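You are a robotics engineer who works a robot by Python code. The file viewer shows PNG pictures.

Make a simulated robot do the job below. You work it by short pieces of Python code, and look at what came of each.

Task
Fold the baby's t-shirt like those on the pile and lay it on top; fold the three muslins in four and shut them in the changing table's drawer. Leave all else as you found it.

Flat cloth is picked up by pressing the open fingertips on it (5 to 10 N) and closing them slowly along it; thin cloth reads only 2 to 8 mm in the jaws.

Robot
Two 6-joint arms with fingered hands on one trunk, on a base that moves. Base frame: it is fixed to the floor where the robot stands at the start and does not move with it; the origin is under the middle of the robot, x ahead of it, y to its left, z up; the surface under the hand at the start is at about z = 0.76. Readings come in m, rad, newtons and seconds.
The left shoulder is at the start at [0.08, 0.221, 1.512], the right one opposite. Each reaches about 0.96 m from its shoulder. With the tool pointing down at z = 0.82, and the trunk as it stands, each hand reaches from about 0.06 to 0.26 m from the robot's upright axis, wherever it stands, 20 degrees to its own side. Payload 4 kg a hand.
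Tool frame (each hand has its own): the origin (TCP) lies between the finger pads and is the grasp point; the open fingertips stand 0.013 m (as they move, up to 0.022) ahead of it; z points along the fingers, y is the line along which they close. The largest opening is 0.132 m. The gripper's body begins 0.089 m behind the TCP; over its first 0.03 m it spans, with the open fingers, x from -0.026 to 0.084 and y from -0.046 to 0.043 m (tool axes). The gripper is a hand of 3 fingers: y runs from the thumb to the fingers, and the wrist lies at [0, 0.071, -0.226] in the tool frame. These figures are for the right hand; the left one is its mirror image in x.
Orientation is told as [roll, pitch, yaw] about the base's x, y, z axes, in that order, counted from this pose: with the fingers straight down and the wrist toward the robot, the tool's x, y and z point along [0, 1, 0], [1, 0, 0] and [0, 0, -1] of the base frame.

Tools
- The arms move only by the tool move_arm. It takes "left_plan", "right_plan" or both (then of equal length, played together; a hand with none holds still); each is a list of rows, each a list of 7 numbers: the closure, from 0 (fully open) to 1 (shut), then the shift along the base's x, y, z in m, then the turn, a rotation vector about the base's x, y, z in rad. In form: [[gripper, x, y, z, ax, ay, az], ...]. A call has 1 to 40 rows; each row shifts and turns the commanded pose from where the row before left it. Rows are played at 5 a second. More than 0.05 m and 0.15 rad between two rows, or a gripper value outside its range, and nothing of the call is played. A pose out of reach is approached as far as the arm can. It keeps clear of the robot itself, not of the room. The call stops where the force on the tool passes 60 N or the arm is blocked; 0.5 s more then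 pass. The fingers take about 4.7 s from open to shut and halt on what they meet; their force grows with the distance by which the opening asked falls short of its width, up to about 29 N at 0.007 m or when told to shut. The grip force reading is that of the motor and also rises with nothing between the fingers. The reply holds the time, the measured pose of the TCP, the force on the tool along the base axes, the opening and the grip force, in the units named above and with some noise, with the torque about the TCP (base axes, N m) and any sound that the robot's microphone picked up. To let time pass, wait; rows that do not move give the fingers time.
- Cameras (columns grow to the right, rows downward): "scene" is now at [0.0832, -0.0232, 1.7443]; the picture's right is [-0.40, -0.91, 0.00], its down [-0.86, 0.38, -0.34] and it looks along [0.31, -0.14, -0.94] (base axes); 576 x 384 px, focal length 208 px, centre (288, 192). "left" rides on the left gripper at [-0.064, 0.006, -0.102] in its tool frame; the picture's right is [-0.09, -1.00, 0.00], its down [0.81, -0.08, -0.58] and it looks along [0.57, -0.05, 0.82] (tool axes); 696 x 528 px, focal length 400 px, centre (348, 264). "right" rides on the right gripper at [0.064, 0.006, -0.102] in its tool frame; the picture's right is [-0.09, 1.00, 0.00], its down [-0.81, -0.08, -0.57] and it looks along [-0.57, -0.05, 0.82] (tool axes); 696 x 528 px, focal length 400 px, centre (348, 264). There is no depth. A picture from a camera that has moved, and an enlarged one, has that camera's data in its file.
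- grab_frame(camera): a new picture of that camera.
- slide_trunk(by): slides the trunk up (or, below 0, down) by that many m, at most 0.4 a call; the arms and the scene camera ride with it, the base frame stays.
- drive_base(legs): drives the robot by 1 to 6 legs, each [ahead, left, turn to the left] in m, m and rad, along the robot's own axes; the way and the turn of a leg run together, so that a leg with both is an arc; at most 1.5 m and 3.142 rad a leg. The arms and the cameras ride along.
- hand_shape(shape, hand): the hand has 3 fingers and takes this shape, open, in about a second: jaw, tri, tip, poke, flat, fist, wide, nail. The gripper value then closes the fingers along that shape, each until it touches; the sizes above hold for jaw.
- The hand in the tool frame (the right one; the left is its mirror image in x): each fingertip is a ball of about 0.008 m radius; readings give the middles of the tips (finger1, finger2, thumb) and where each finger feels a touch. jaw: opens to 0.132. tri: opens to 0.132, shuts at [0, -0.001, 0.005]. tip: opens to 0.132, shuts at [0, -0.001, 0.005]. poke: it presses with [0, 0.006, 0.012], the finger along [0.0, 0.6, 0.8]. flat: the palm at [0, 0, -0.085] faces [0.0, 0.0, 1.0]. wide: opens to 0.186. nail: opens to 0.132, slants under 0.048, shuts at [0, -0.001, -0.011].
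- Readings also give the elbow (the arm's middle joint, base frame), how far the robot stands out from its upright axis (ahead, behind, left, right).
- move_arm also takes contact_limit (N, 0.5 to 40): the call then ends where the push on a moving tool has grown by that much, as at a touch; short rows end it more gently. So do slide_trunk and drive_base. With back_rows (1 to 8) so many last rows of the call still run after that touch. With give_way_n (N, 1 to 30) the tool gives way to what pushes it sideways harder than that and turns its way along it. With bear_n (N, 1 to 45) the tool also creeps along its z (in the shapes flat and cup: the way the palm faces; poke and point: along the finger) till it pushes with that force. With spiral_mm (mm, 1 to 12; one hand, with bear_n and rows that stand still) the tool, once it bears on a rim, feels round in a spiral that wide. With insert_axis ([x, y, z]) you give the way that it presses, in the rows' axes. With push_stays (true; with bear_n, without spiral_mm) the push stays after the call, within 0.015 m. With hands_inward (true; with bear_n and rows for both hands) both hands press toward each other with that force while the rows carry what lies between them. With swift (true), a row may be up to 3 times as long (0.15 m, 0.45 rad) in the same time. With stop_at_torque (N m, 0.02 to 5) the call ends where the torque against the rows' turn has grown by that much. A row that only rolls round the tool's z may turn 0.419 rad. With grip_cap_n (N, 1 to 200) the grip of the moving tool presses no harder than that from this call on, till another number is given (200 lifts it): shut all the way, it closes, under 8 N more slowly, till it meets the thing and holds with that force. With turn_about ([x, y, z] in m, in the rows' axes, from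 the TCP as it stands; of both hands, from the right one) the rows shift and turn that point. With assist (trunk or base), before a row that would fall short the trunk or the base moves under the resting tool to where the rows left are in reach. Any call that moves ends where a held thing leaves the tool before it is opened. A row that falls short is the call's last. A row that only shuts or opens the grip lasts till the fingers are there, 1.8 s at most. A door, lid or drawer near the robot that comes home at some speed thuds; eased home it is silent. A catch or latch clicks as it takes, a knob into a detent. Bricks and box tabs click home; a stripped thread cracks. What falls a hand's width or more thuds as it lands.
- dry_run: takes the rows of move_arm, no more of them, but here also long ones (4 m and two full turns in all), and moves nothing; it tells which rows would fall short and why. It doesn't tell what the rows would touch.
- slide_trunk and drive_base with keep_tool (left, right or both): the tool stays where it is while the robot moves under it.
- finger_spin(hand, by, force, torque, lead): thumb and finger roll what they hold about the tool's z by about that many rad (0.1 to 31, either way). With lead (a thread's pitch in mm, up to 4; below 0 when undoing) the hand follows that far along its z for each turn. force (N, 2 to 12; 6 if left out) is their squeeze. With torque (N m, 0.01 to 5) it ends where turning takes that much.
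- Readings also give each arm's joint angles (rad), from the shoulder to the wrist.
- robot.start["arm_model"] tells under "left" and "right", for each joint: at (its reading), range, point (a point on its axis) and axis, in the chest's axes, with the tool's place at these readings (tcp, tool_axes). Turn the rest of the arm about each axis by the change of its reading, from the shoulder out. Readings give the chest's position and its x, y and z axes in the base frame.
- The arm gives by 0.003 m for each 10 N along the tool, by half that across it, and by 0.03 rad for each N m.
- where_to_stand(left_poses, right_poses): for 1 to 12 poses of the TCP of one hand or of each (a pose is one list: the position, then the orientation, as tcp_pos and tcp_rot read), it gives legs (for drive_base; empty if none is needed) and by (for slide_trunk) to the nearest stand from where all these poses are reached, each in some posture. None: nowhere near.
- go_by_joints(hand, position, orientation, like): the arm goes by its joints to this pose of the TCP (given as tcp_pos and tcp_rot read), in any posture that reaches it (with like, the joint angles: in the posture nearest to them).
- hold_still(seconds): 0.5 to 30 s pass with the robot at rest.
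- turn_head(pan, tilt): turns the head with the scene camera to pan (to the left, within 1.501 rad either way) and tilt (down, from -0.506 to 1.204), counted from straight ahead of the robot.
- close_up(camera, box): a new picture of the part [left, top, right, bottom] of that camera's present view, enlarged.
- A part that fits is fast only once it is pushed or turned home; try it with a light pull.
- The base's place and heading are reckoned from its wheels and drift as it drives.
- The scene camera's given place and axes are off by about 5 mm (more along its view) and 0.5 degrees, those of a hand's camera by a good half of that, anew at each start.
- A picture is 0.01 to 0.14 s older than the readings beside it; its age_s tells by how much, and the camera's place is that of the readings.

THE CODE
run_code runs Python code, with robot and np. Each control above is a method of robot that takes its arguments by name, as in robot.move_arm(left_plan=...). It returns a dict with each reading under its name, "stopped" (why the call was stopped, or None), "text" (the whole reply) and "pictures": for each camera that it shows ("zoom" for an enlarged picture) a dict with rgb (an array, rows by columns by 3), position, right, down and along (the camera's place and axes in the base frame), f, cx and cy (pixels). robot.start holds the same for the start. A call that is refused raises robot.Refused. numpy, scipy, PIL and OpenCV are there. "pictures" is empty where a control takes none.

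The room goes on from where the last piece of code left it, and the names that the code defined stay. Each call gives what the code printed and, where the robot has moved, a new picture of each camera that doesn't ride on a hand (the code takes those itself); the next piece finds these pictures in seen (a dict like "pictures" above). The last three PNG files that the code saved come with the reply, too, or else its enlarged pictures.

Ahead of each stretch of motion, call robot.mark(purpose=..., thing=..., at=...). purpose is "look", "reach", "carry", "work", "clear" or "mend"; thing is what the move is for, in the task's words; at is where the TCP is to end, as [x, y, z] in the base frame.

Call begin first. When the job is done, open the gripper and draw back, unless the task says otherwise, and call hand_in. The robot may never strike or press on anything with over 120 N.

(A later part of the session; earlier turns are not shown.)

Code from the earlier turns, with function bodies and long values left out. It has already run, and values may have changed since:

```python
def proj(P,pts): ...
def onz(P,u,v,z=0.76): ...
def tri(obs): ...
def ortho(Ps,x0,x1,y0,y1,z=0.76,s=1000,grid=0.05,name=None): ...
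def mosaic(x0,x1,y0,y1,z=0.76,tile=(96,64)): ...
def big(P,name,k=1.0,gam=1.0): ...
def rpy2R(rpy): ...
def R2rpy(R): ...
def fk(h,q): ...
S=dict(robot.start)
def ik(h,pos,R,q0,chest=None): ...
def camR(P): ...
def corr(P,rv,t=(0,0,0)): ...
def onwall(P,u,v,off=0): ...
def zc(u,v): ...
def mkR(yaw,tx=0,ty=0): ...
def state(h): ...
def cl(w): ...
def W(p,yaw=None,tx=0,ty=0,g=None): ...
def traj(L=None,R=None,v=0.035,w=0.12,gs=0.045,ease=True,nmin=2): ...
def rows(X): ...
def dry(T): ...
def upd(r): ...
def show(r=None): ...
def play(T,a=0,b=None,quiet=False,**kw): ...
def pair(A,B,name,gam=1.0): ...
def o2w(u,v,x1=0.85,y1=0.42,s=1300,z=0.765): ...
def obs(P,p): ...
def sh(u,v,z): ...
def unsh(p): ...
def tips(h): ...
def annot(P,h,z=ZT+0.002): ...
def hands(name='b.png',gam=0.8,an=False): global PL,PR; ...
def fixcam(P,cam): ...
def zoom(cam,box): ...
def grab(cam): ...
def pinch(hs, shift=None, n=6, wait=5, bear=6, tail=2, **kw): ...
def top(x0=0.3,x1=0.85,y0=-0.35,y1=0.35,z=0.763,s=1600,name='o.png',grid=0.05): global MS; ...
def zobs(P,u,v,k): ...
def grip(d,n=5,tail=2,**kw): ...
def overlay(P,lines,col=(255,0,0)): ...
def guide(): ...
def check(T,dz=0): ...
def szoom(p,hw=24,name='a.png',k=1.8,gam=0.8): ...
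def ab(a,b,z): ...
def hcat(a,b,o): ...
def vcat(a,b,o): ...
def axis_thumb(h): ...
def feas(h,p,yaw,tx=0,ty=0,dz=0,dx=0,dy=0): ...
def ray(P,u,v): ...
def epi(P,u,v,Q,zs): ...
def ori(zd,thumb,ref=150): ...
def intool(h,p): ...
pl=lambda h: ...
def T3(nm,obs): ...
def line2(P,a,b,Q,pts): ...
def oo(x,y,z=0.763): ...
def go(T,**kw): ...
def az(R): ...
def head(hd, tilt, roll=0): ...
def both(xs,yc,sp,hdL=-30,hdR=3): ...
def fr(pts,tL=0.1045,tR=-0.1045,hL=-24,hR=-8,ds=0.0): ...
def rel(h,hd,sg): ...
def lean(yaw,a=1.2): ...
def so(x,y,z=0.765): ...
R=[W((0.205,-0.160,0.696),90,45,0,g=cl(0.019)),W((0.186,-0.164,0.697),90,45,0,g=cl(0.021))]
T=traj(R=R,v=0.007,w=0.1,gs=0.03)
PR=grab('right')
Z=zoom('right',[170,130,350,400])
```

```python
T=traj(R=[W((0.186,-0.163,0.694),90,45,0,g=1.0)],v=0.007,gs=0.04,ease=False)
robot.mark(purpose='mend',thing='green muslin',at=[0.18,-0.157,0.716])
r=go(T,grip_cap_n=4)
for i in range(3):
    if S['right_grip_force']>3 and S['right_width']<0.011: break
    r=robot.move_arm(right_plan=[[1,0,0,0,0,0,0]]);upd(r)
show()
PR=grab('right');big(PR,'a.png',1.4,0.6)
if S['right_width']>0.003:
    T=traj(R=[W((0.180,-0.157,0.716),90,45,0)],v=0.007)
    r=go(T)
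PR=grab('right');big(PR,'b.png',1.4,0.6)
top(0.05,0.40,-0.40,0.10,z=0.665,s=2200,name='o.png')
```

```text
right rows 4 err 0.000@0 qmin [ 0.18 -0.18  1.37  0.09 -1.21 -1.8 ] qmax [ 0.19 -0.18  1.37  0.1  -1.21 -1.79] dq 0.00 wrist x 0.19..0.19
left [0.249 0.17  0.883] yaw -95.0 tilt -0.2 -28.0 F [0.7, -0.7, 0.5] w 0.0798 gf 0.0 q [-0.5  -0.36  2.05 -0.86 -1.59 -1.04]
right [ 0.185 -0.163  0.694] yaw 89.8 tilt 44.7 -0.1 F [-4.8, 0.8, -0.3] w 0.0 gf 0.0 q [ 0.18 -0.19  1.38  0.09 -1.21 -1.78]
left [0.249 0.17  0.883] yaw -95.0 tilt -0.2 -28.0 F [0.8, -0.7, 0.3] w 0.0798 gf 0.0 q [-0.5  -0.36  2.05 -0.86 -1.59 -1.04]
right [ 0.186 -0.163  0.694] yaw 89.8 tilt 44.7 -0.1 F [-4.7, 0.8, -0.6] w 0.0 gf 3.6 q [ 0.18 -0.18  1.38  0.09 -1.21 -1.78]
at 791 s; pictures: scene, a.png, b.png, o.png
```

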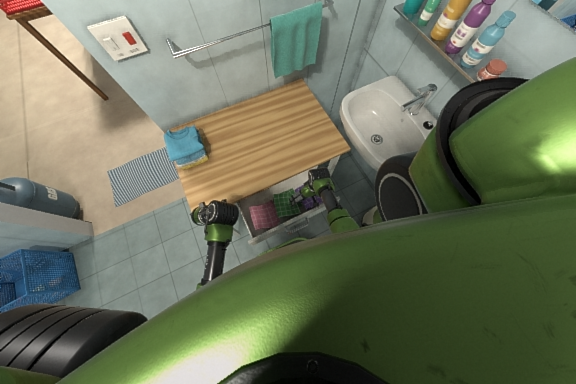

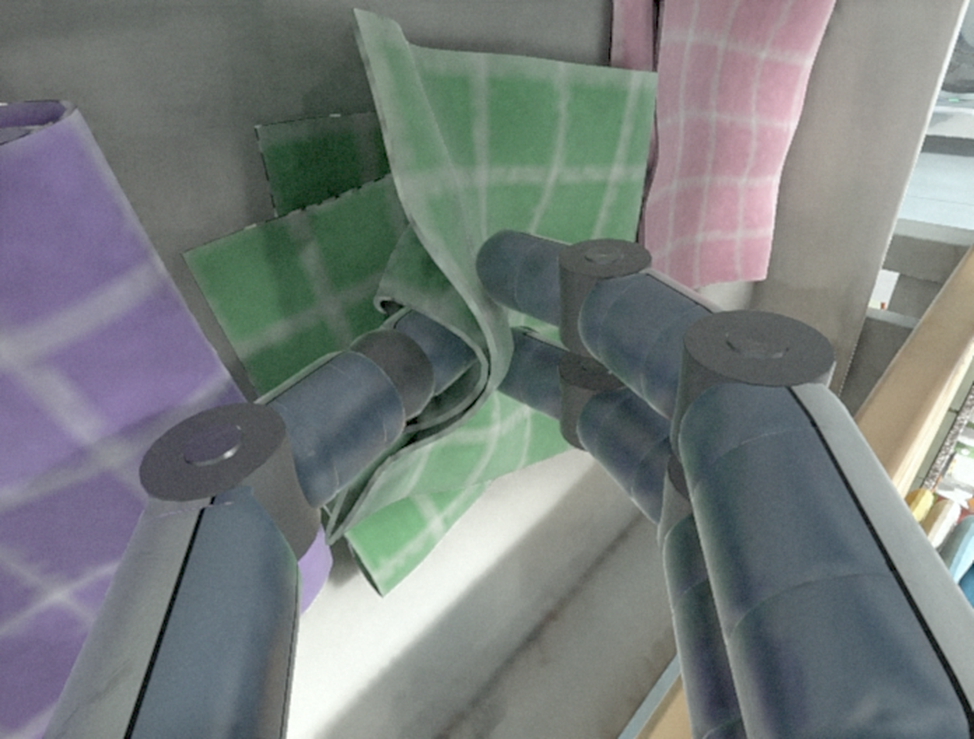

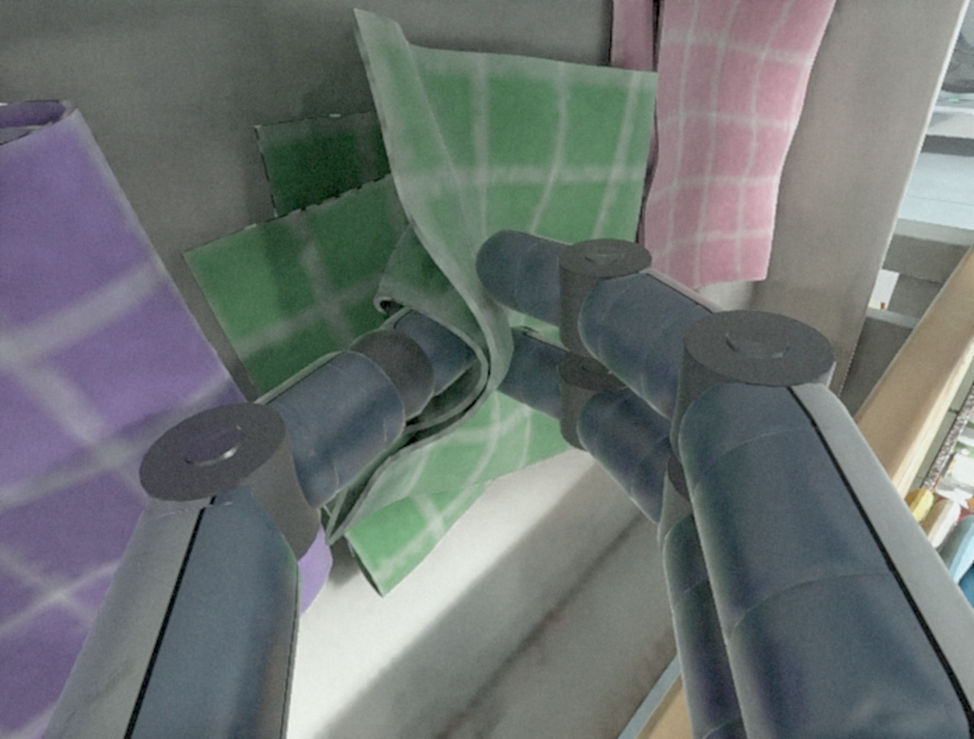

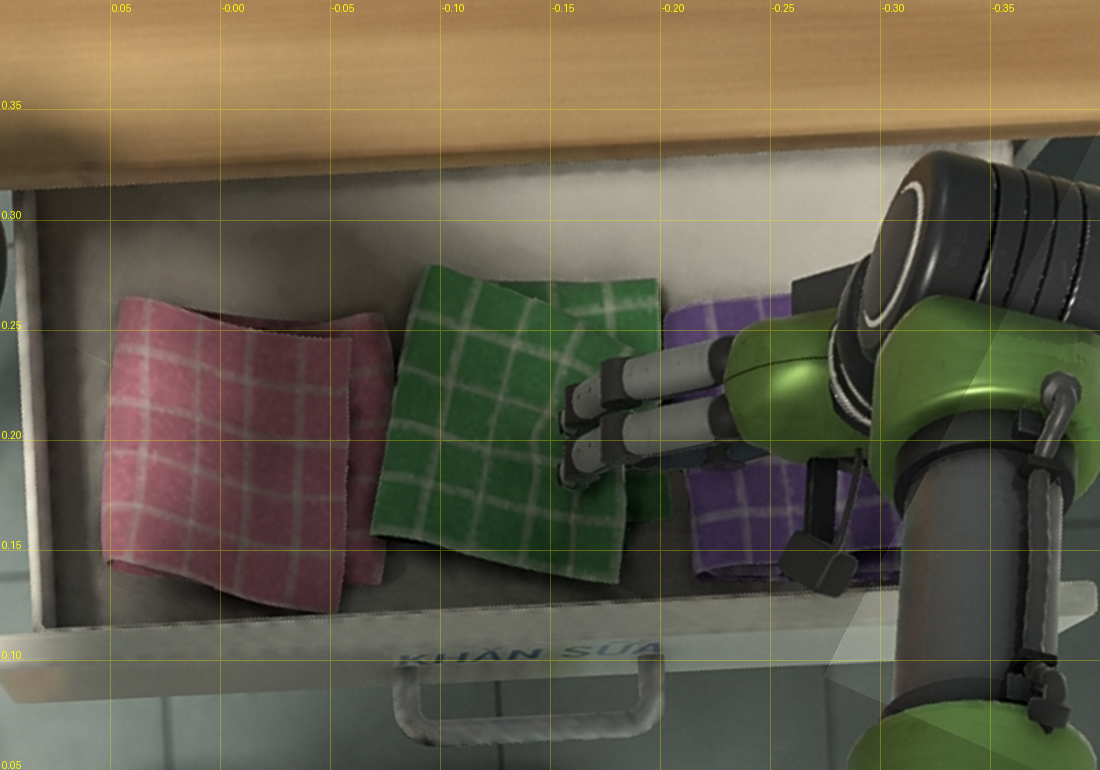

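```python
T=traj(R=[W((0.184,-0.159,0.720),90,45,0)],v=0.007)
robot.mark(purpose='mend',thing='green muslin',at=[0.184,-0.159,0.72])
r=go(T)
PR=grab('right');big(PR,'b.png',1.4,0.6)
top(0.05,0.40,-0.40,0.10,z=0.665,s=2200,name='o.png')
Z2=szoom([0.17,-0.15,0.68],hw=18,name='a.png',k=1.6,gam=0.55)
```

```text
right rows 6 err 0.000@5 qmin [ 0.17 -0.22  1.37  0.09 -1.28 -1.78] qmax [ 0.18 -0.18  1.48  0.09 -1.21 -1.77] dq 0.03 wrist x 0.19..0.19
left [0.249 0.17  0.883] yaw -95.0 tilt -0.2 -28.0 F [0.6, -1.1, 0.6] w 0.0798 gf 0.0 q [-0.5  -0.36  2.05 -0.86 -1.59 -1.04]
right [ 0.184 -0.159  0.72 ] yaw 90.2 tilt 45.1 0.0 F [-4.9, 0.3, -1.5] w 0.0 gf 4.1 q [ 0.17 -0.22  1.49  0.09 -1.28 -1.78]
at 793 s; pictures: scene, b.png, o.png, a.png
```

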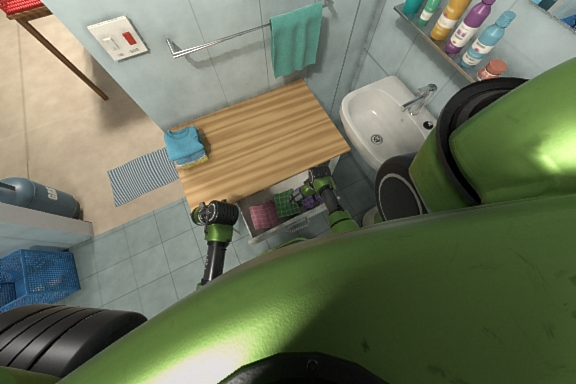

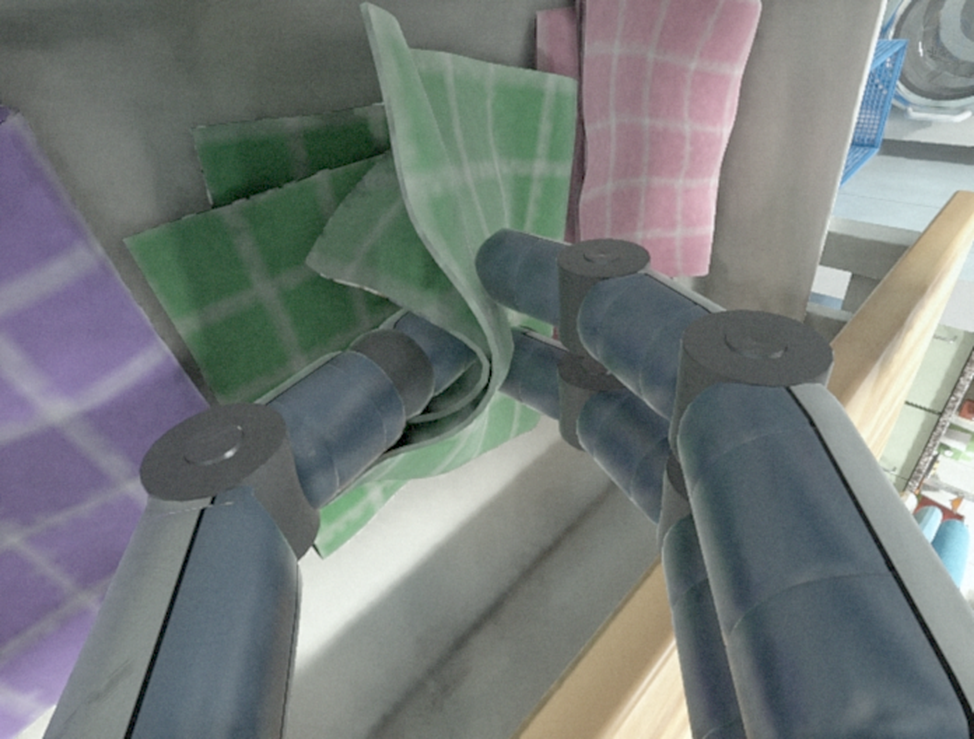

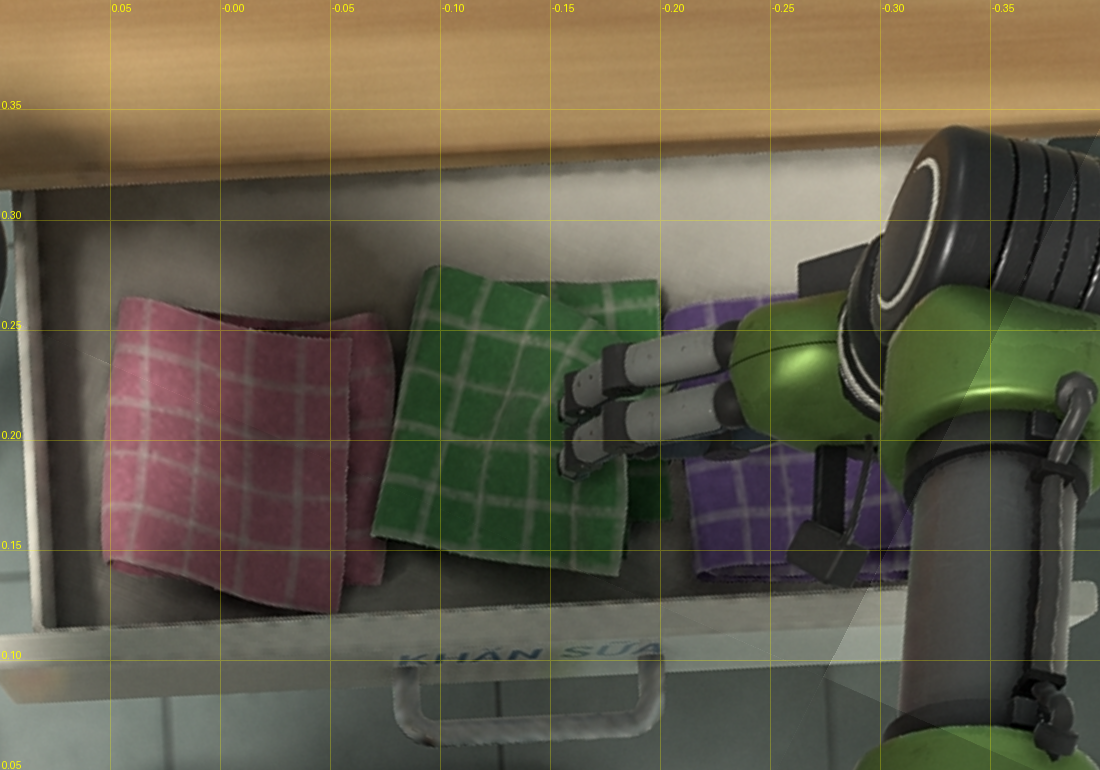

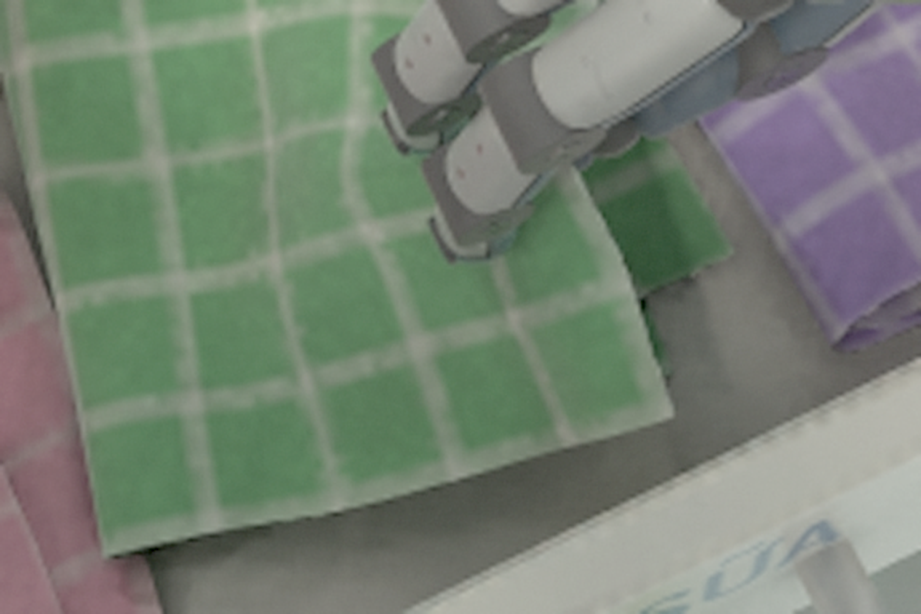

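```python
for zz in (0.665,0.675,0.685): print(zz,onz(PR,305/1.4,262/1.4,zz).round(3))
R=[W((0.176,-0.169,0.714),90,45,0),W((0.184,-0.173,0.704),90,45,0),W((0.204,-0.174,0.694),90,45,0)]
T=traj(R=R,v=0.007)
robot.mark(purpose='work',thing='green muslin',at=[0.204,-0.174,0.694])
r=go(T)
PR=grab('right');big(PR,'b.png',1.4,0.6)
top(0.05,0.40,-0.40,0.10,z=0.665,s=2200,name='o.png')
```

```text
0.665 [ 0.175 -0.171  0.665]
0.675 [ 0.171 -0.176  0.675]
0.685 [ 0.167 -0.18   0.685]
right rows 10 err 0.000@4 qmin [ 0.17 -0.23  1.32  0.09 -1.28 -1.82] qmax [ 0.22 -0.13  1.48  0.09 -1.21 -1.78] dq 0.03 wrist x 0.18..0.21
left [0.249 0.17  0.883] yaw -95.0 tilt -0.2 -28.0 F [0.5, -0.8, 0.4] w 0.0798 gf 0.2 q [-0.5  -0.36  2.05 -0.86 -1.59 -1.04]
right [ 0.204 -0.174  0.694] yaw 89.7 tilt 45.2 -0.2 F [-5.2, 0.4, -0.4] w 0.0 gf 3.8 q [ 0.21 -0.13  1.32  0.1  -1.21 -1.81]
at 795 s; pictures: scene, b.png, o.png
```

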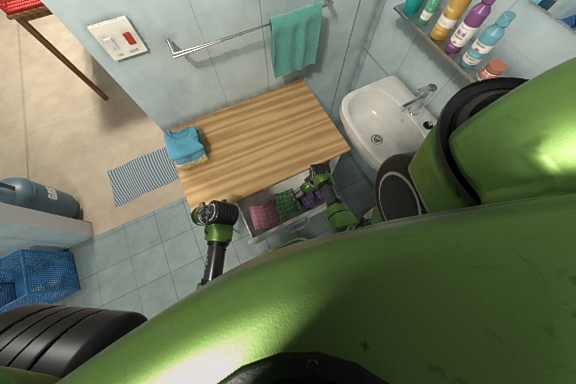

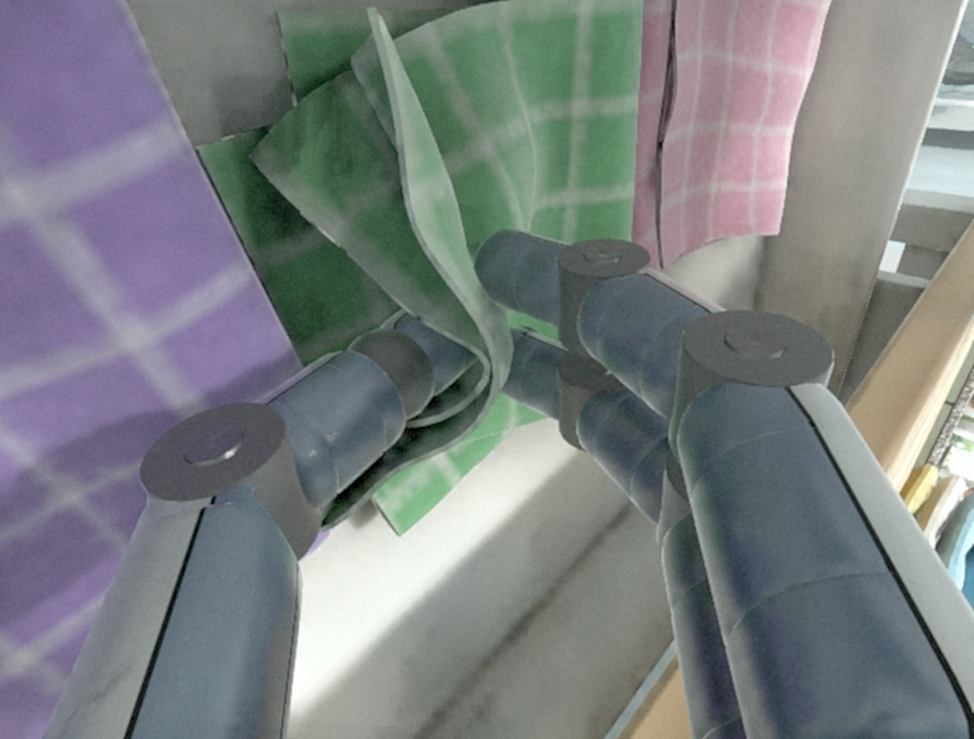

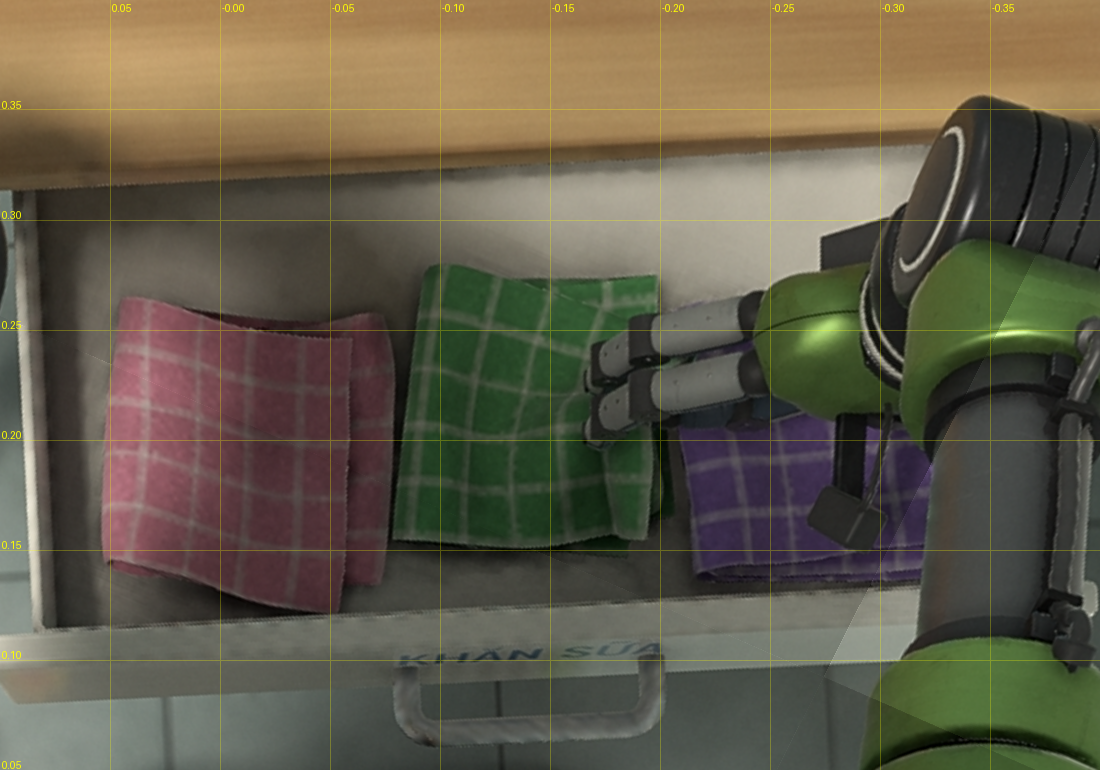

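```python
R=[W((0.208,-0.167,0.700),90,45,0,g=cl(0.019)),W((0.209,-0.183,0.705),90,45,0,g=cl(0.02)),W((0.209,-0.202,0.716),90,45,0,g=cl(0.021)),W((0.207,-0.218,0.74),90,43,0,g=cl(0.024))]
T=traj(R=R,v=0.009,gs=0.03)
robot.mark(purpose='clear',thing='green muslin',at=[0.207,-0.218,0.74])
r=go(T)
PR=grab('right');big(PR,'b.png',1.4,0.6)
top(0.05,0.40,-0.40,0.10,z=0.665,s=2200,name='o.png')
Z2=szoom([0.19,-0.14,0.67],hw=20,name='a.png',k=1.6,gam=0.55)
```

```text
right rows 15 err 0.000@7 qmin [ 0.18 -0.15  1.32  0.05 -1.37 -1.91] qmax [ 0.32 -0.12  1.5   0.1  -1.21 -1.79] dq 0.03 wrist x 0.20..0.21
left [0.249 0.17  0.883] yaw -95.1 tilt -0.1 -28.0 F [0.5, -0.7, 0.3] w 0.0798 gf 0.0 q [-0.5  -0.36  2.05 -0.86 -1.59 -1.04]
right [ 0.207 -0.218  0.74 ] yaw 90.0 tilt 43.0 0.4 F [-4.8, 1.0, -1.2] w 0.0229 gf 0.2 q [ 0.32 -0.15  1.5   0.05 -1.37 -1.91]
at 799 s; pictures: scene, b.png, o.png, a.png
```

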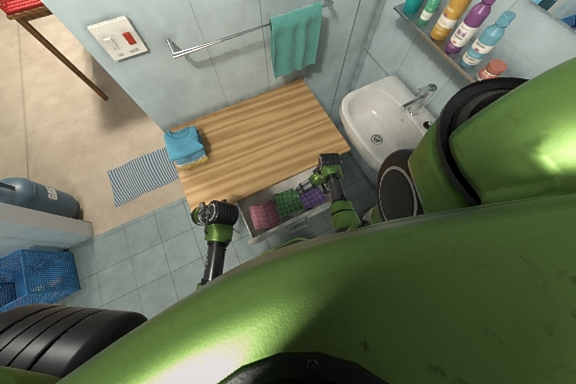

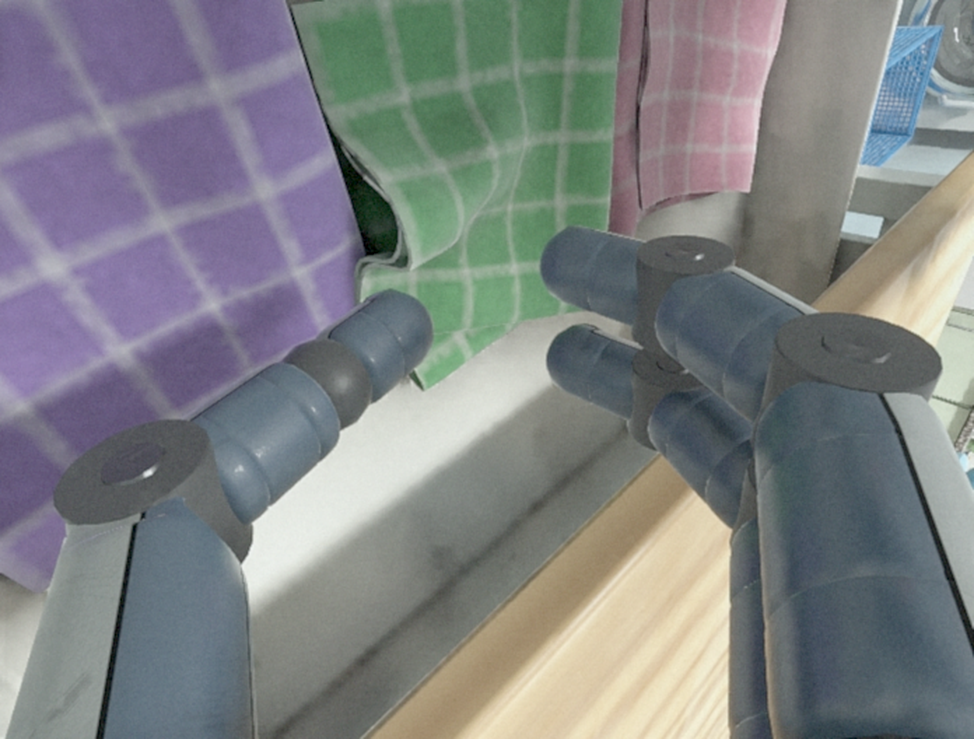

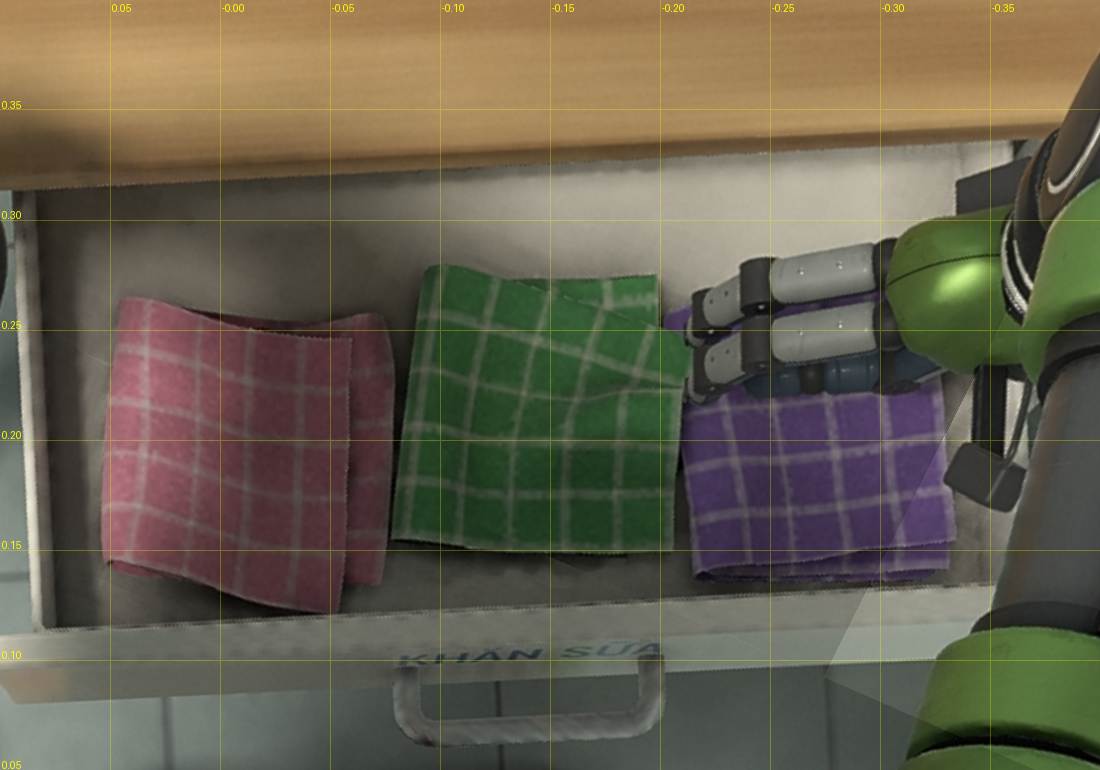

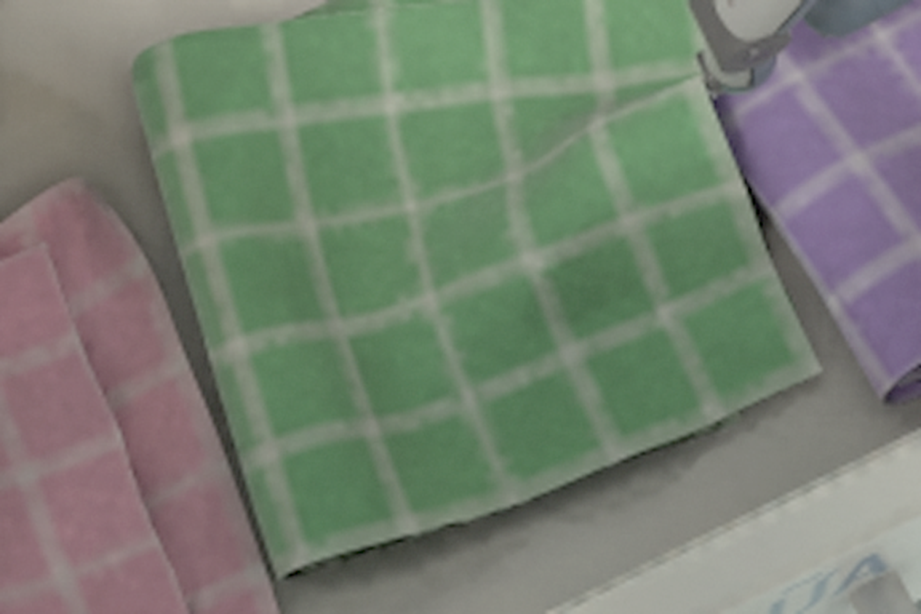

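```python
P=grab('scene')
T3('apex',[so(0.222,-0.209,0.665),(PR,408/1.4,250/1.4)])
for zz in (0.668,0.676): print(zz,onz(PR,358/1.4,264/1.4,zz).round(3),onz(PR,360/1.4,300/1.4,zz).round(3),onz(PR,425/1.4,388/1.4,zz).round(3))
Z=zoom('right',[210,70,390,290]);big(Z,'a.png',1.5,0.6)
R=[W((0.207,-0.205,0.748),62,27,-3,g=cl(0.034)),W((0.209,-0.19,0.735),22,8,-3,g=cl(0.043)),W((0.210,-0.184,0.712),3,0,-1.3,g=cl(0.045)),W((0.210,-0.184,0.692),2,0,-1.3,g=cl(0.045))]
T=traj(R=R,v=0.014,w=0.12)
check(T);dry(T)
```

```text
apex [ 0.21  -0.203  0.689] [0.005 0.005]
0.668 [ 0.212 -0.209  0.668] [ 0.223 -0.212  0.668] [ 0.269 -0.195  0.668]
0.676 [ 0.208 -0.213  0.676] [ 0.219 -0.216  0.676] [ 0.262 -0.199  0.676]
right rows 18 err 0.000@14 qmin [-0.12 -0.17  1.2  -0.2  -2.   -1.91] qmax [ 0.32  0.04  1.58  0.05 -1.37  0.08] dq 0.17 wrist x 0.21..0.28
every row is in reach
right fingertips at the last pose, as now bent (base frame): [[0.228, -0.171, 0.688], [0.23, -0.195, 0.688], [0.189, -0.185, 0.688]]
at 799 s; pictures: scene, a.png
```

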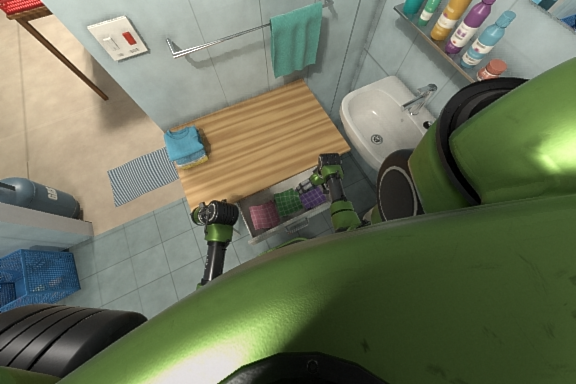

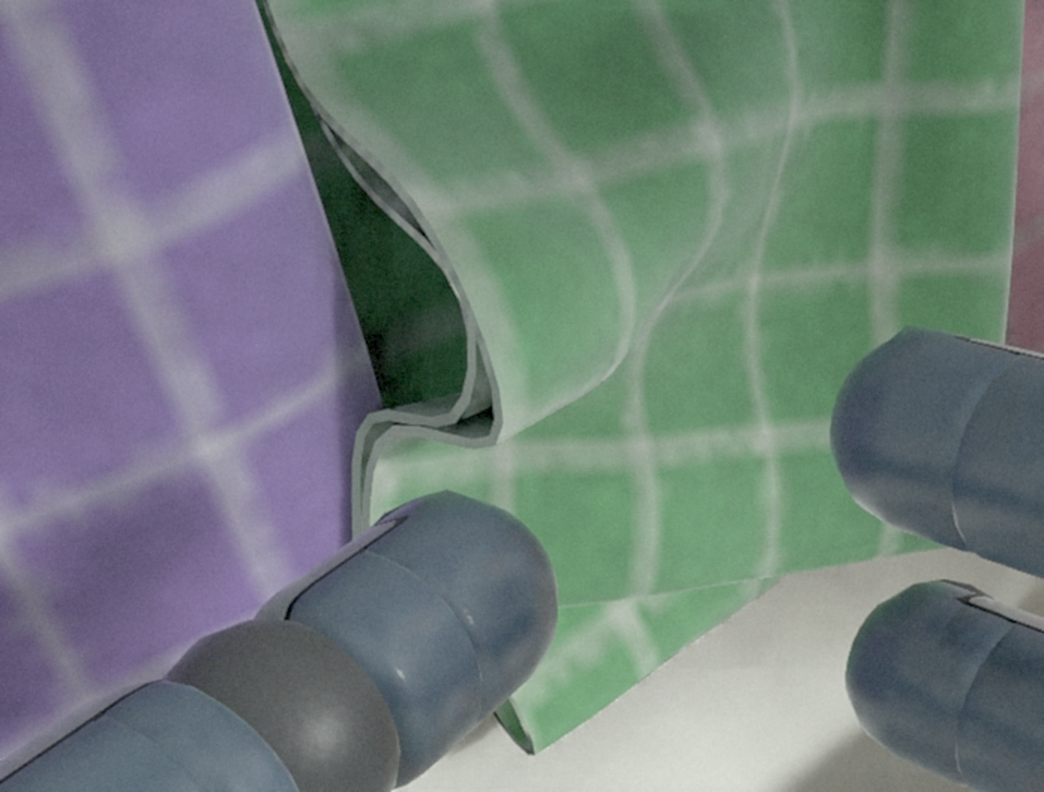

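```python
for uv in ((560,607),(780,577),(365,430),(355,540),(500,445),(640,440)): print(uv,onz(Z,uv[0]/1.5,uv[1]/1.5,0.670).round(3))
R=[W((0.206,-0.207,0.742),64,28,-6,g=cl(0.032)),W((0.206,-0.191,0.724),24,9,-7,g=cl(0.039)),W((0.206,-0.184,0.707),5,0.5,-2.5,g=cl(0.04)),W((0.206,-0.184,0.69),2,0,-1.3,g=cl(0.04))]
T=traj(R=R,v=0.014,w=0.12)
robot.mark(purpose='reach',thing='green muslin',at=[0.206,-0.184,0.675])
r=go(T)
F0=np.array(S['right_force']);T0=np.array(S['right_ft_torque'])
print(tips('right').round(4))
PR=grab('right');big(PR,'b.png',1.4,0.6)
```

```text
(560, 607) [ 0.247 -0.187  0.67 ]
(780, 577) [ 0.263 -0.144  0.67 ]
(365, 430) [ 0.211 -0.21   0.67 ]
(355, 540) [ 0.224 -0.215  0.67 ]
(500, 445) [ 0.22  -0.192  0.67 ]
(640, 440) [ 0.228 -0.169  0.67 ]
right rows 18 err 0.000@15 qmin [-0.12 -0.19  1.2  -0.19 -1.95 -1.91] qmax [ 0.32  0.03  1.59  0.05 -1.37  0.08] dq 0.15 wrist x 0.21..0.27
left [0.249 0.17  0.883] yaw -95.0 tilt -0.2 -28.0 F [0.7, -1.1, 0.5] w 0.0798 gf 0.0 q [-0.5  -0.36  2.05 -0.86 -1.59 -1.04]
right [ 0.206 -0.184  0.69 ] yaw 2.2 tilt -0.1 -1.3 F [0.0, 0.0, 0.3] w 0.0377 gf 0.1 q [-0.12  0.02  1.21  0.05 -1.9   0.08]
[[ 0.234 -0.17   0.684]
 [ 0.235 -0.194  0.686]
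 [ 0.177 -0.184  0.684]]
at 803 s; pictures: scene, b.png
```

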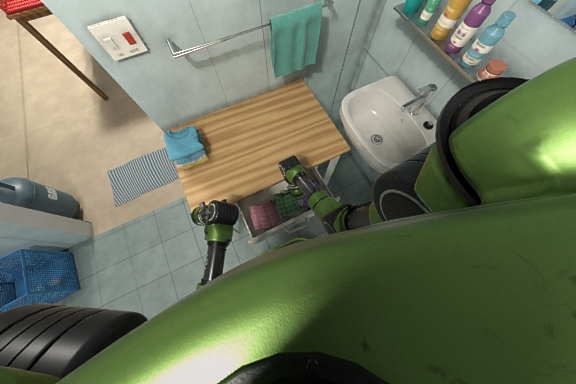

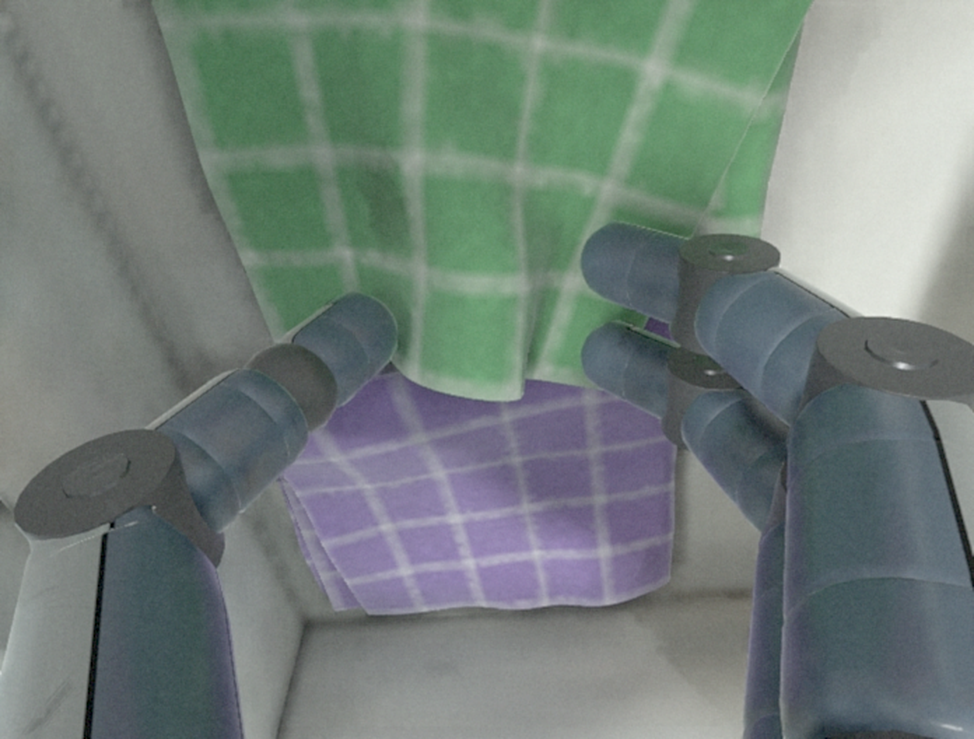

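```python
np.set_printoptions(precision=4)
print(S['right_fingertips'])
T=traj(R=[W((0.2055,-0.184,0.680),2,2.0,-2.0),W((0.2055,-0.184,0.668),2,2.0,-2.0)],v=0.003,ease=False)
robot.mark(purpose='work',thing='green muslin',at=[0.218,-0.184,0.673])
r=go(T,contact_limit=3.5)
print(tips('right'),np.array(S['right_force'])-F0,np.array(S['right_ft_torque'])-T0)
PR=grab('right');big(PR,'b.png',1.4,0.6)
```

```text
[[0.0124, 0.028, 0.0067], [-0.0117, 0.0282, 0.0048], [0.0004, -0.0295, 0.0051]]
right rows 8 err 0.000@3 qmin [-0.12  0.03  1.1   0.05 -1.9   0.04] qmax [-0.1   0.05  1.2   0.06 -1.81  0.08] dq 0.01 wrist x 0.27..0.27
STOPPED stopped in row 8 (right hand): the force on the tool changed by as much as was asked; the commanded pose now lies on the row's line, as far along as the tool got
left [0.2488 0.1703 0.8825] yaw -95.0 tilt -0.2 -28.0 F [0.4, -1.1, 0.5] w 0.0798 gf 0.0 q [-0.5  -0.36  2.05 -0.86 -1.59 -1.04]
right [ 0.2059 -0.184   0.6742] yaw 1.7 tilt 2.1 -1.7 F [-0.3, -0.3, 1.6] w 0.0391 gf 0.0 q [-0.1   0.04  1.14  0.07 -1.84  0.04]
[[ 0.2337 -0.1705  0.6688]
 [ 0.2346 -0.1947  0.6699]
 [ 0.1773 -0.1854  0.6699]] [-0.3 -0.3  1.3] [0.03 0.03 0.  ]
at 805 s; pictures: scene, b.png
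```

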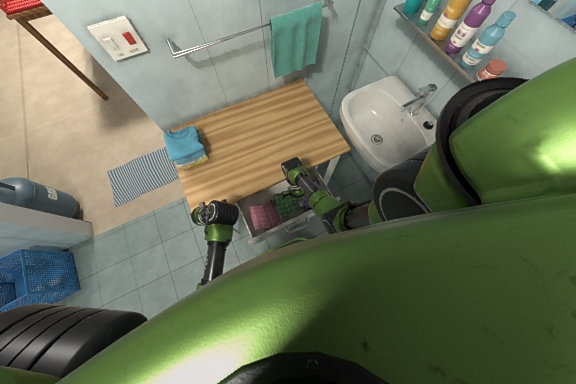

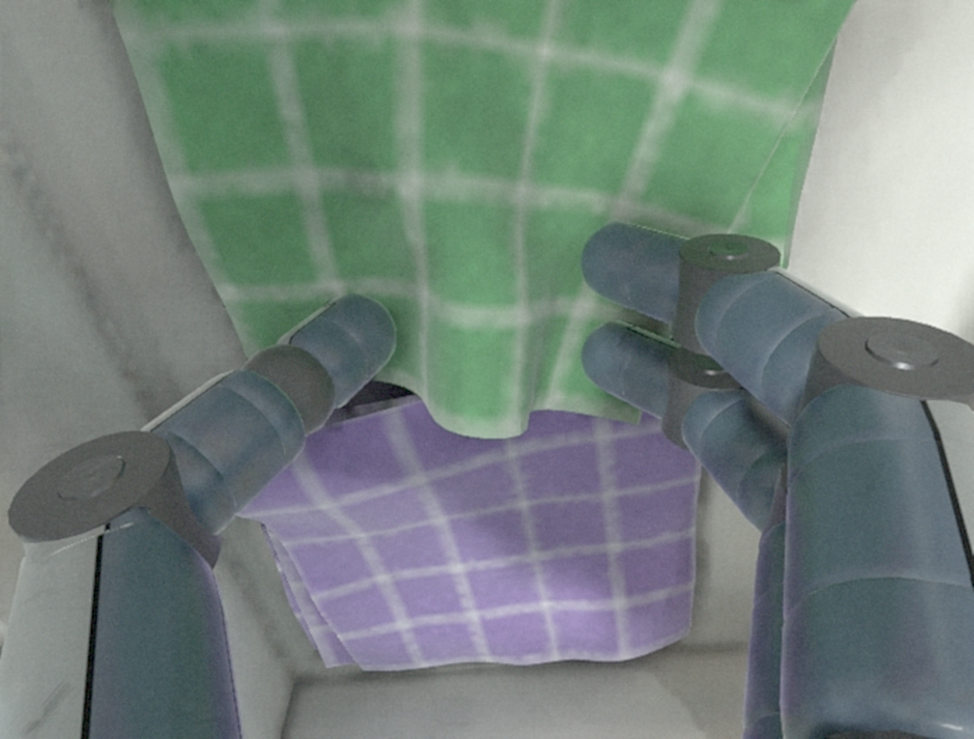

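```python
s=state('right')
T=traj(R=[W((s[0]+0.0115,s[1]+0.001,s[2]),np.degrees(s[3]),np.degrees(s[4]),np.degrees(s[5])+0.2,g=cl(0.063))],v=0.004,gs=0.025,ease=False)
robot.mark(purpose='work',thing='green muslin',at=[0.217,-0.183,0.674])
r=go(T,bear_n=4)
print(tips('right'),np.array(S['right_force'])-F0,np.array(S['right_ft_torque'])-T0)
PR=grab('right');big(PR,'b.png',1.4,0.6)
```

```text
right rows 7 err 0.000@7 qmin [-0.09  0.04  1.09  0.07 -1.84  0.04] qmax [-0.09  0.08  1.13  0.07 -1.83  0.04] dq 0.01 wrist x 0.27..0.28
left [0.2487 0.1704 0.8826] yaw -95.0 tilt -0.2 -28.0 F [0.4, -0.8, 0.4] w 0.0798 gf 0.1 q [-0.5  -0.36  2.05 -0.86 -1.59 -1.04]
right [ 0.2159 -0.1837  0.6736] yaw 1.7 tilt 2.0 -1.4 F [-1.2, -0.1, 3.5] w 0.0655 gf 4.1 q [-0.09  0.07  1.09  0.07 -1.83  0.04]
[[ 0.2547 -0.1701  0.6698]
 [ 0.2543 -0.1939  0.6696]
 [ 0.1716 -0.1848  0.6684]] [-1.2 -0.1  3.2] [ 0.01  0.01 -0.02]
at 807 s; pictures: scene, b.png
```

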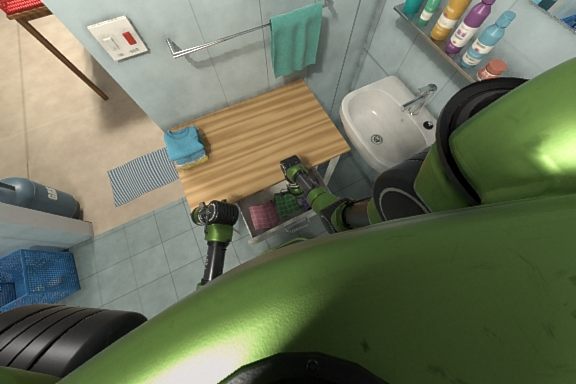

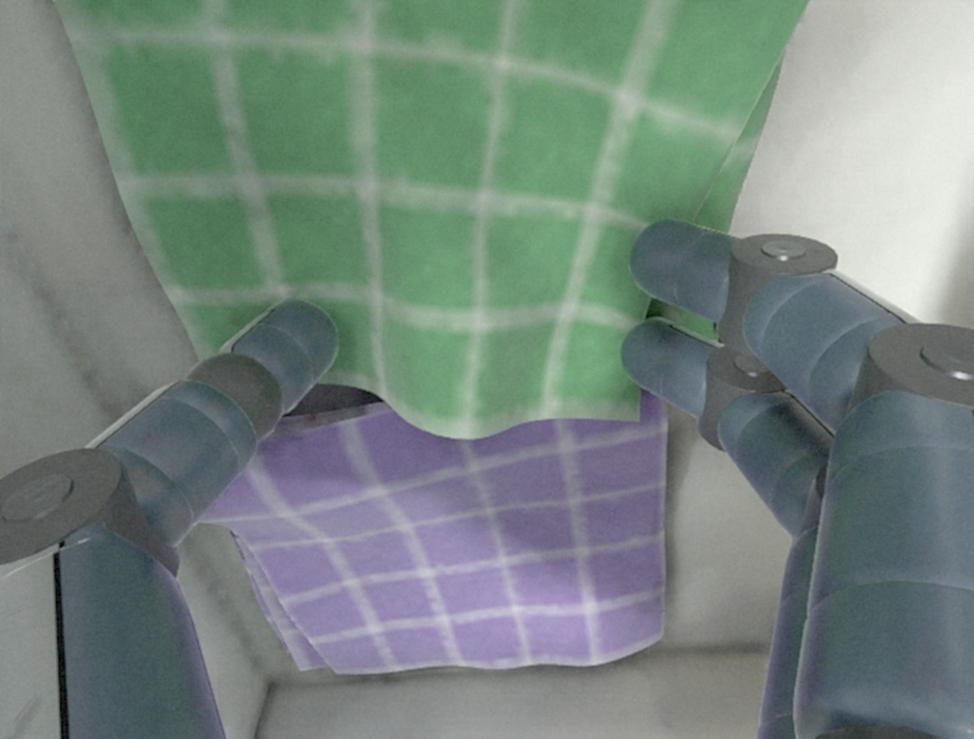

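```python
R1=[W((0.216,-0.184,0.695),2,2,-3),W((0.195,-0.178,0.745),5,3,-14,g=cl(0.06)),W((0.13,-0.162,0.778),10,7,-26,g=cl(0.035))]
T=traj(R=R1,v=0.025,w=0.1)
check(T);dry(T)
robot.mark(purpose='clear',thing='green muslin',at=[0.13,-0.162,0.778])
r=go(T)
PR=grab('right');big(PR,'b.png',1.4,0.6)
top(0.05,0.40,-0.40,0.10,z=0.665,s=2200,name='o.png')
```

```text
right rows 10 err 0.000@2 qmin [-0.24 -0.51  1.09  0.04 -1.91  0.03] qmax [-0.09  0.08  1.94  0.07 -1.66  0.05] dq 0.18 wrist x 0.09..0.28
every row is in reach
right fingertips at the last pose, as now bent (base frame): [[0.161, -0.144, 0.788], [0.164, -0.168, 0.787], [0.098, -0.167, 0.756]]
right rows 10 err 0.000@2 qmin [-0.24 -0.51  1.09  0.04 -1.91  0.03] qmax [-0.09  0.08  1.94  0.07 -1.66  0.05] dq 0.18 wrist x 0.09..0.28
left [0.2486 0.1703 0.8828] yaw -95.0 tilt -0.2 -28.0 F [0.3, -0.9, 0.5] w 0.0798 gf 0.1 q [-0.5  -0.36  2.05 -0.86 -1.59 -1.04]
right [ 0.1308 -0.1619  0.7769] yaw 10.1 tilt 7.0 -26.1 F [-0.6, -0.5, -0.5] w 0.0351 gf 0.0 q [-0.25 -0.52  1.94  0.05 -1.65  0.06]
at 810 s; pictures: scene, b.png, o.png
```

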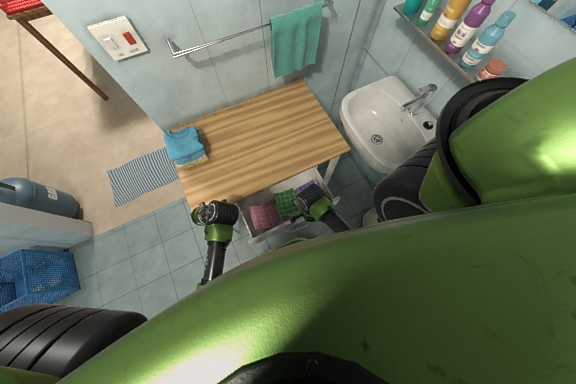

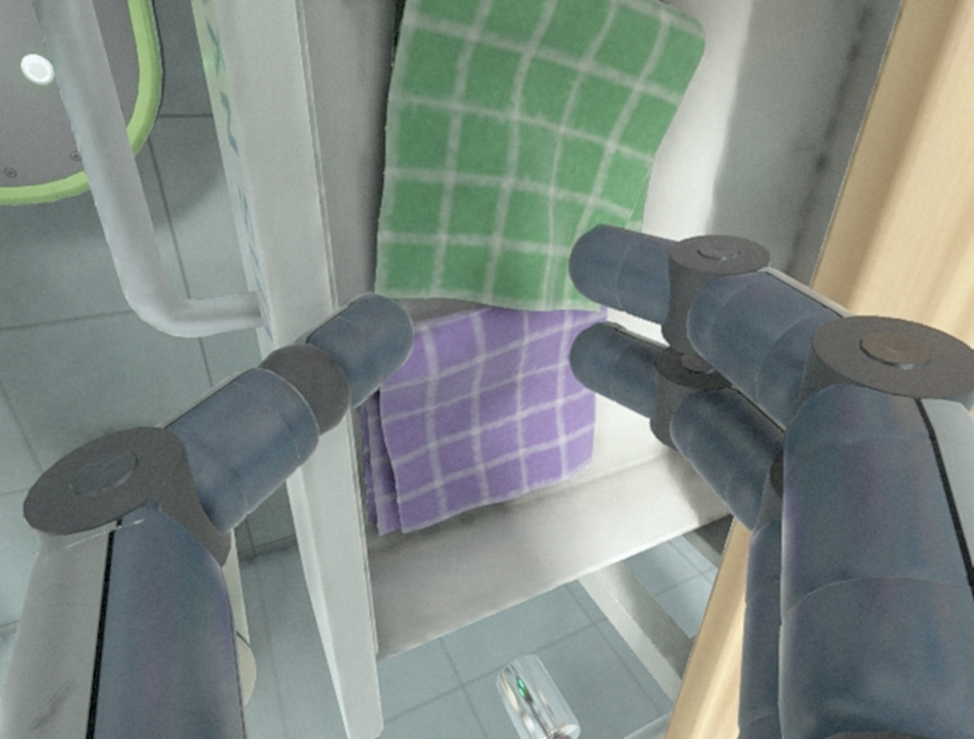

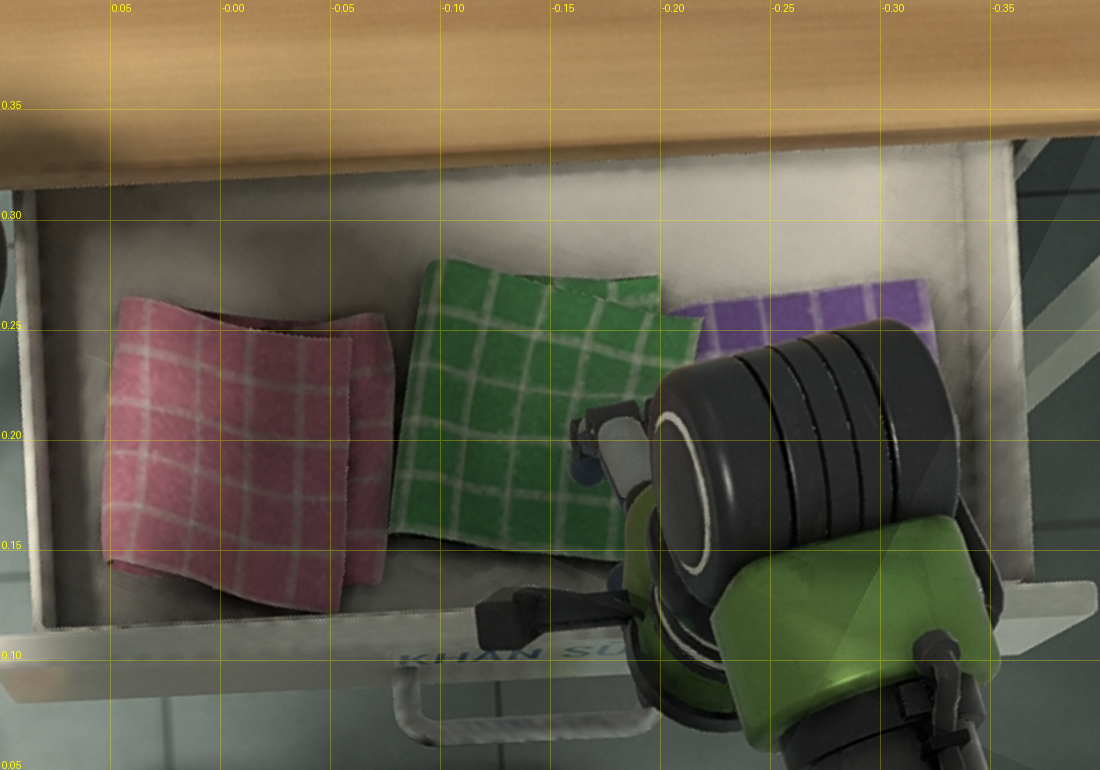

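```python
Z=zoom('right',[235,240,375,400]);big(Z,'a.png',1.3,0.6)
Z2=szoom([0.17,-0.02,0.665],hw=18,name='b.png',k=1.5,gam=0.55)
Z3=zoom('right',[250,0,520,240]);big(Z3,'c.png',1.3,0.6)
OP=(3,8,-40)
R2=[W((0.075,-0.148,0.772),7,8,-35,g=cl(0.015)),W((0.04,-0.14,0.735),4,8,-39,g=1.0),W((0.036,-0.139,0.69),*OP,g=1.0),W((0.04,-0.139,0.673),*OP,g=1.0)]
T=traj(R=R2,v=0.025,w=0.1)
check(T);dry(T)
```

```text
right rows 11 err 0.000@3 qmin [-1.08 -0.74  1.59  0.05 -1.65  0.05] qmax [-0.24 -0.51  1.98  0.09 -0.87  0.96] dq 0.20 wrist x -0.05..0.09
every row is in reach
right fingertips at the last pose, as now bent (base frame): [[0.061, -0.126, 0.687], [0.064, -0.15, 0.684], [0.024, -0.138, 0.654]]
at 810 s; pictures: scene, a.png, b.png, c.png
```

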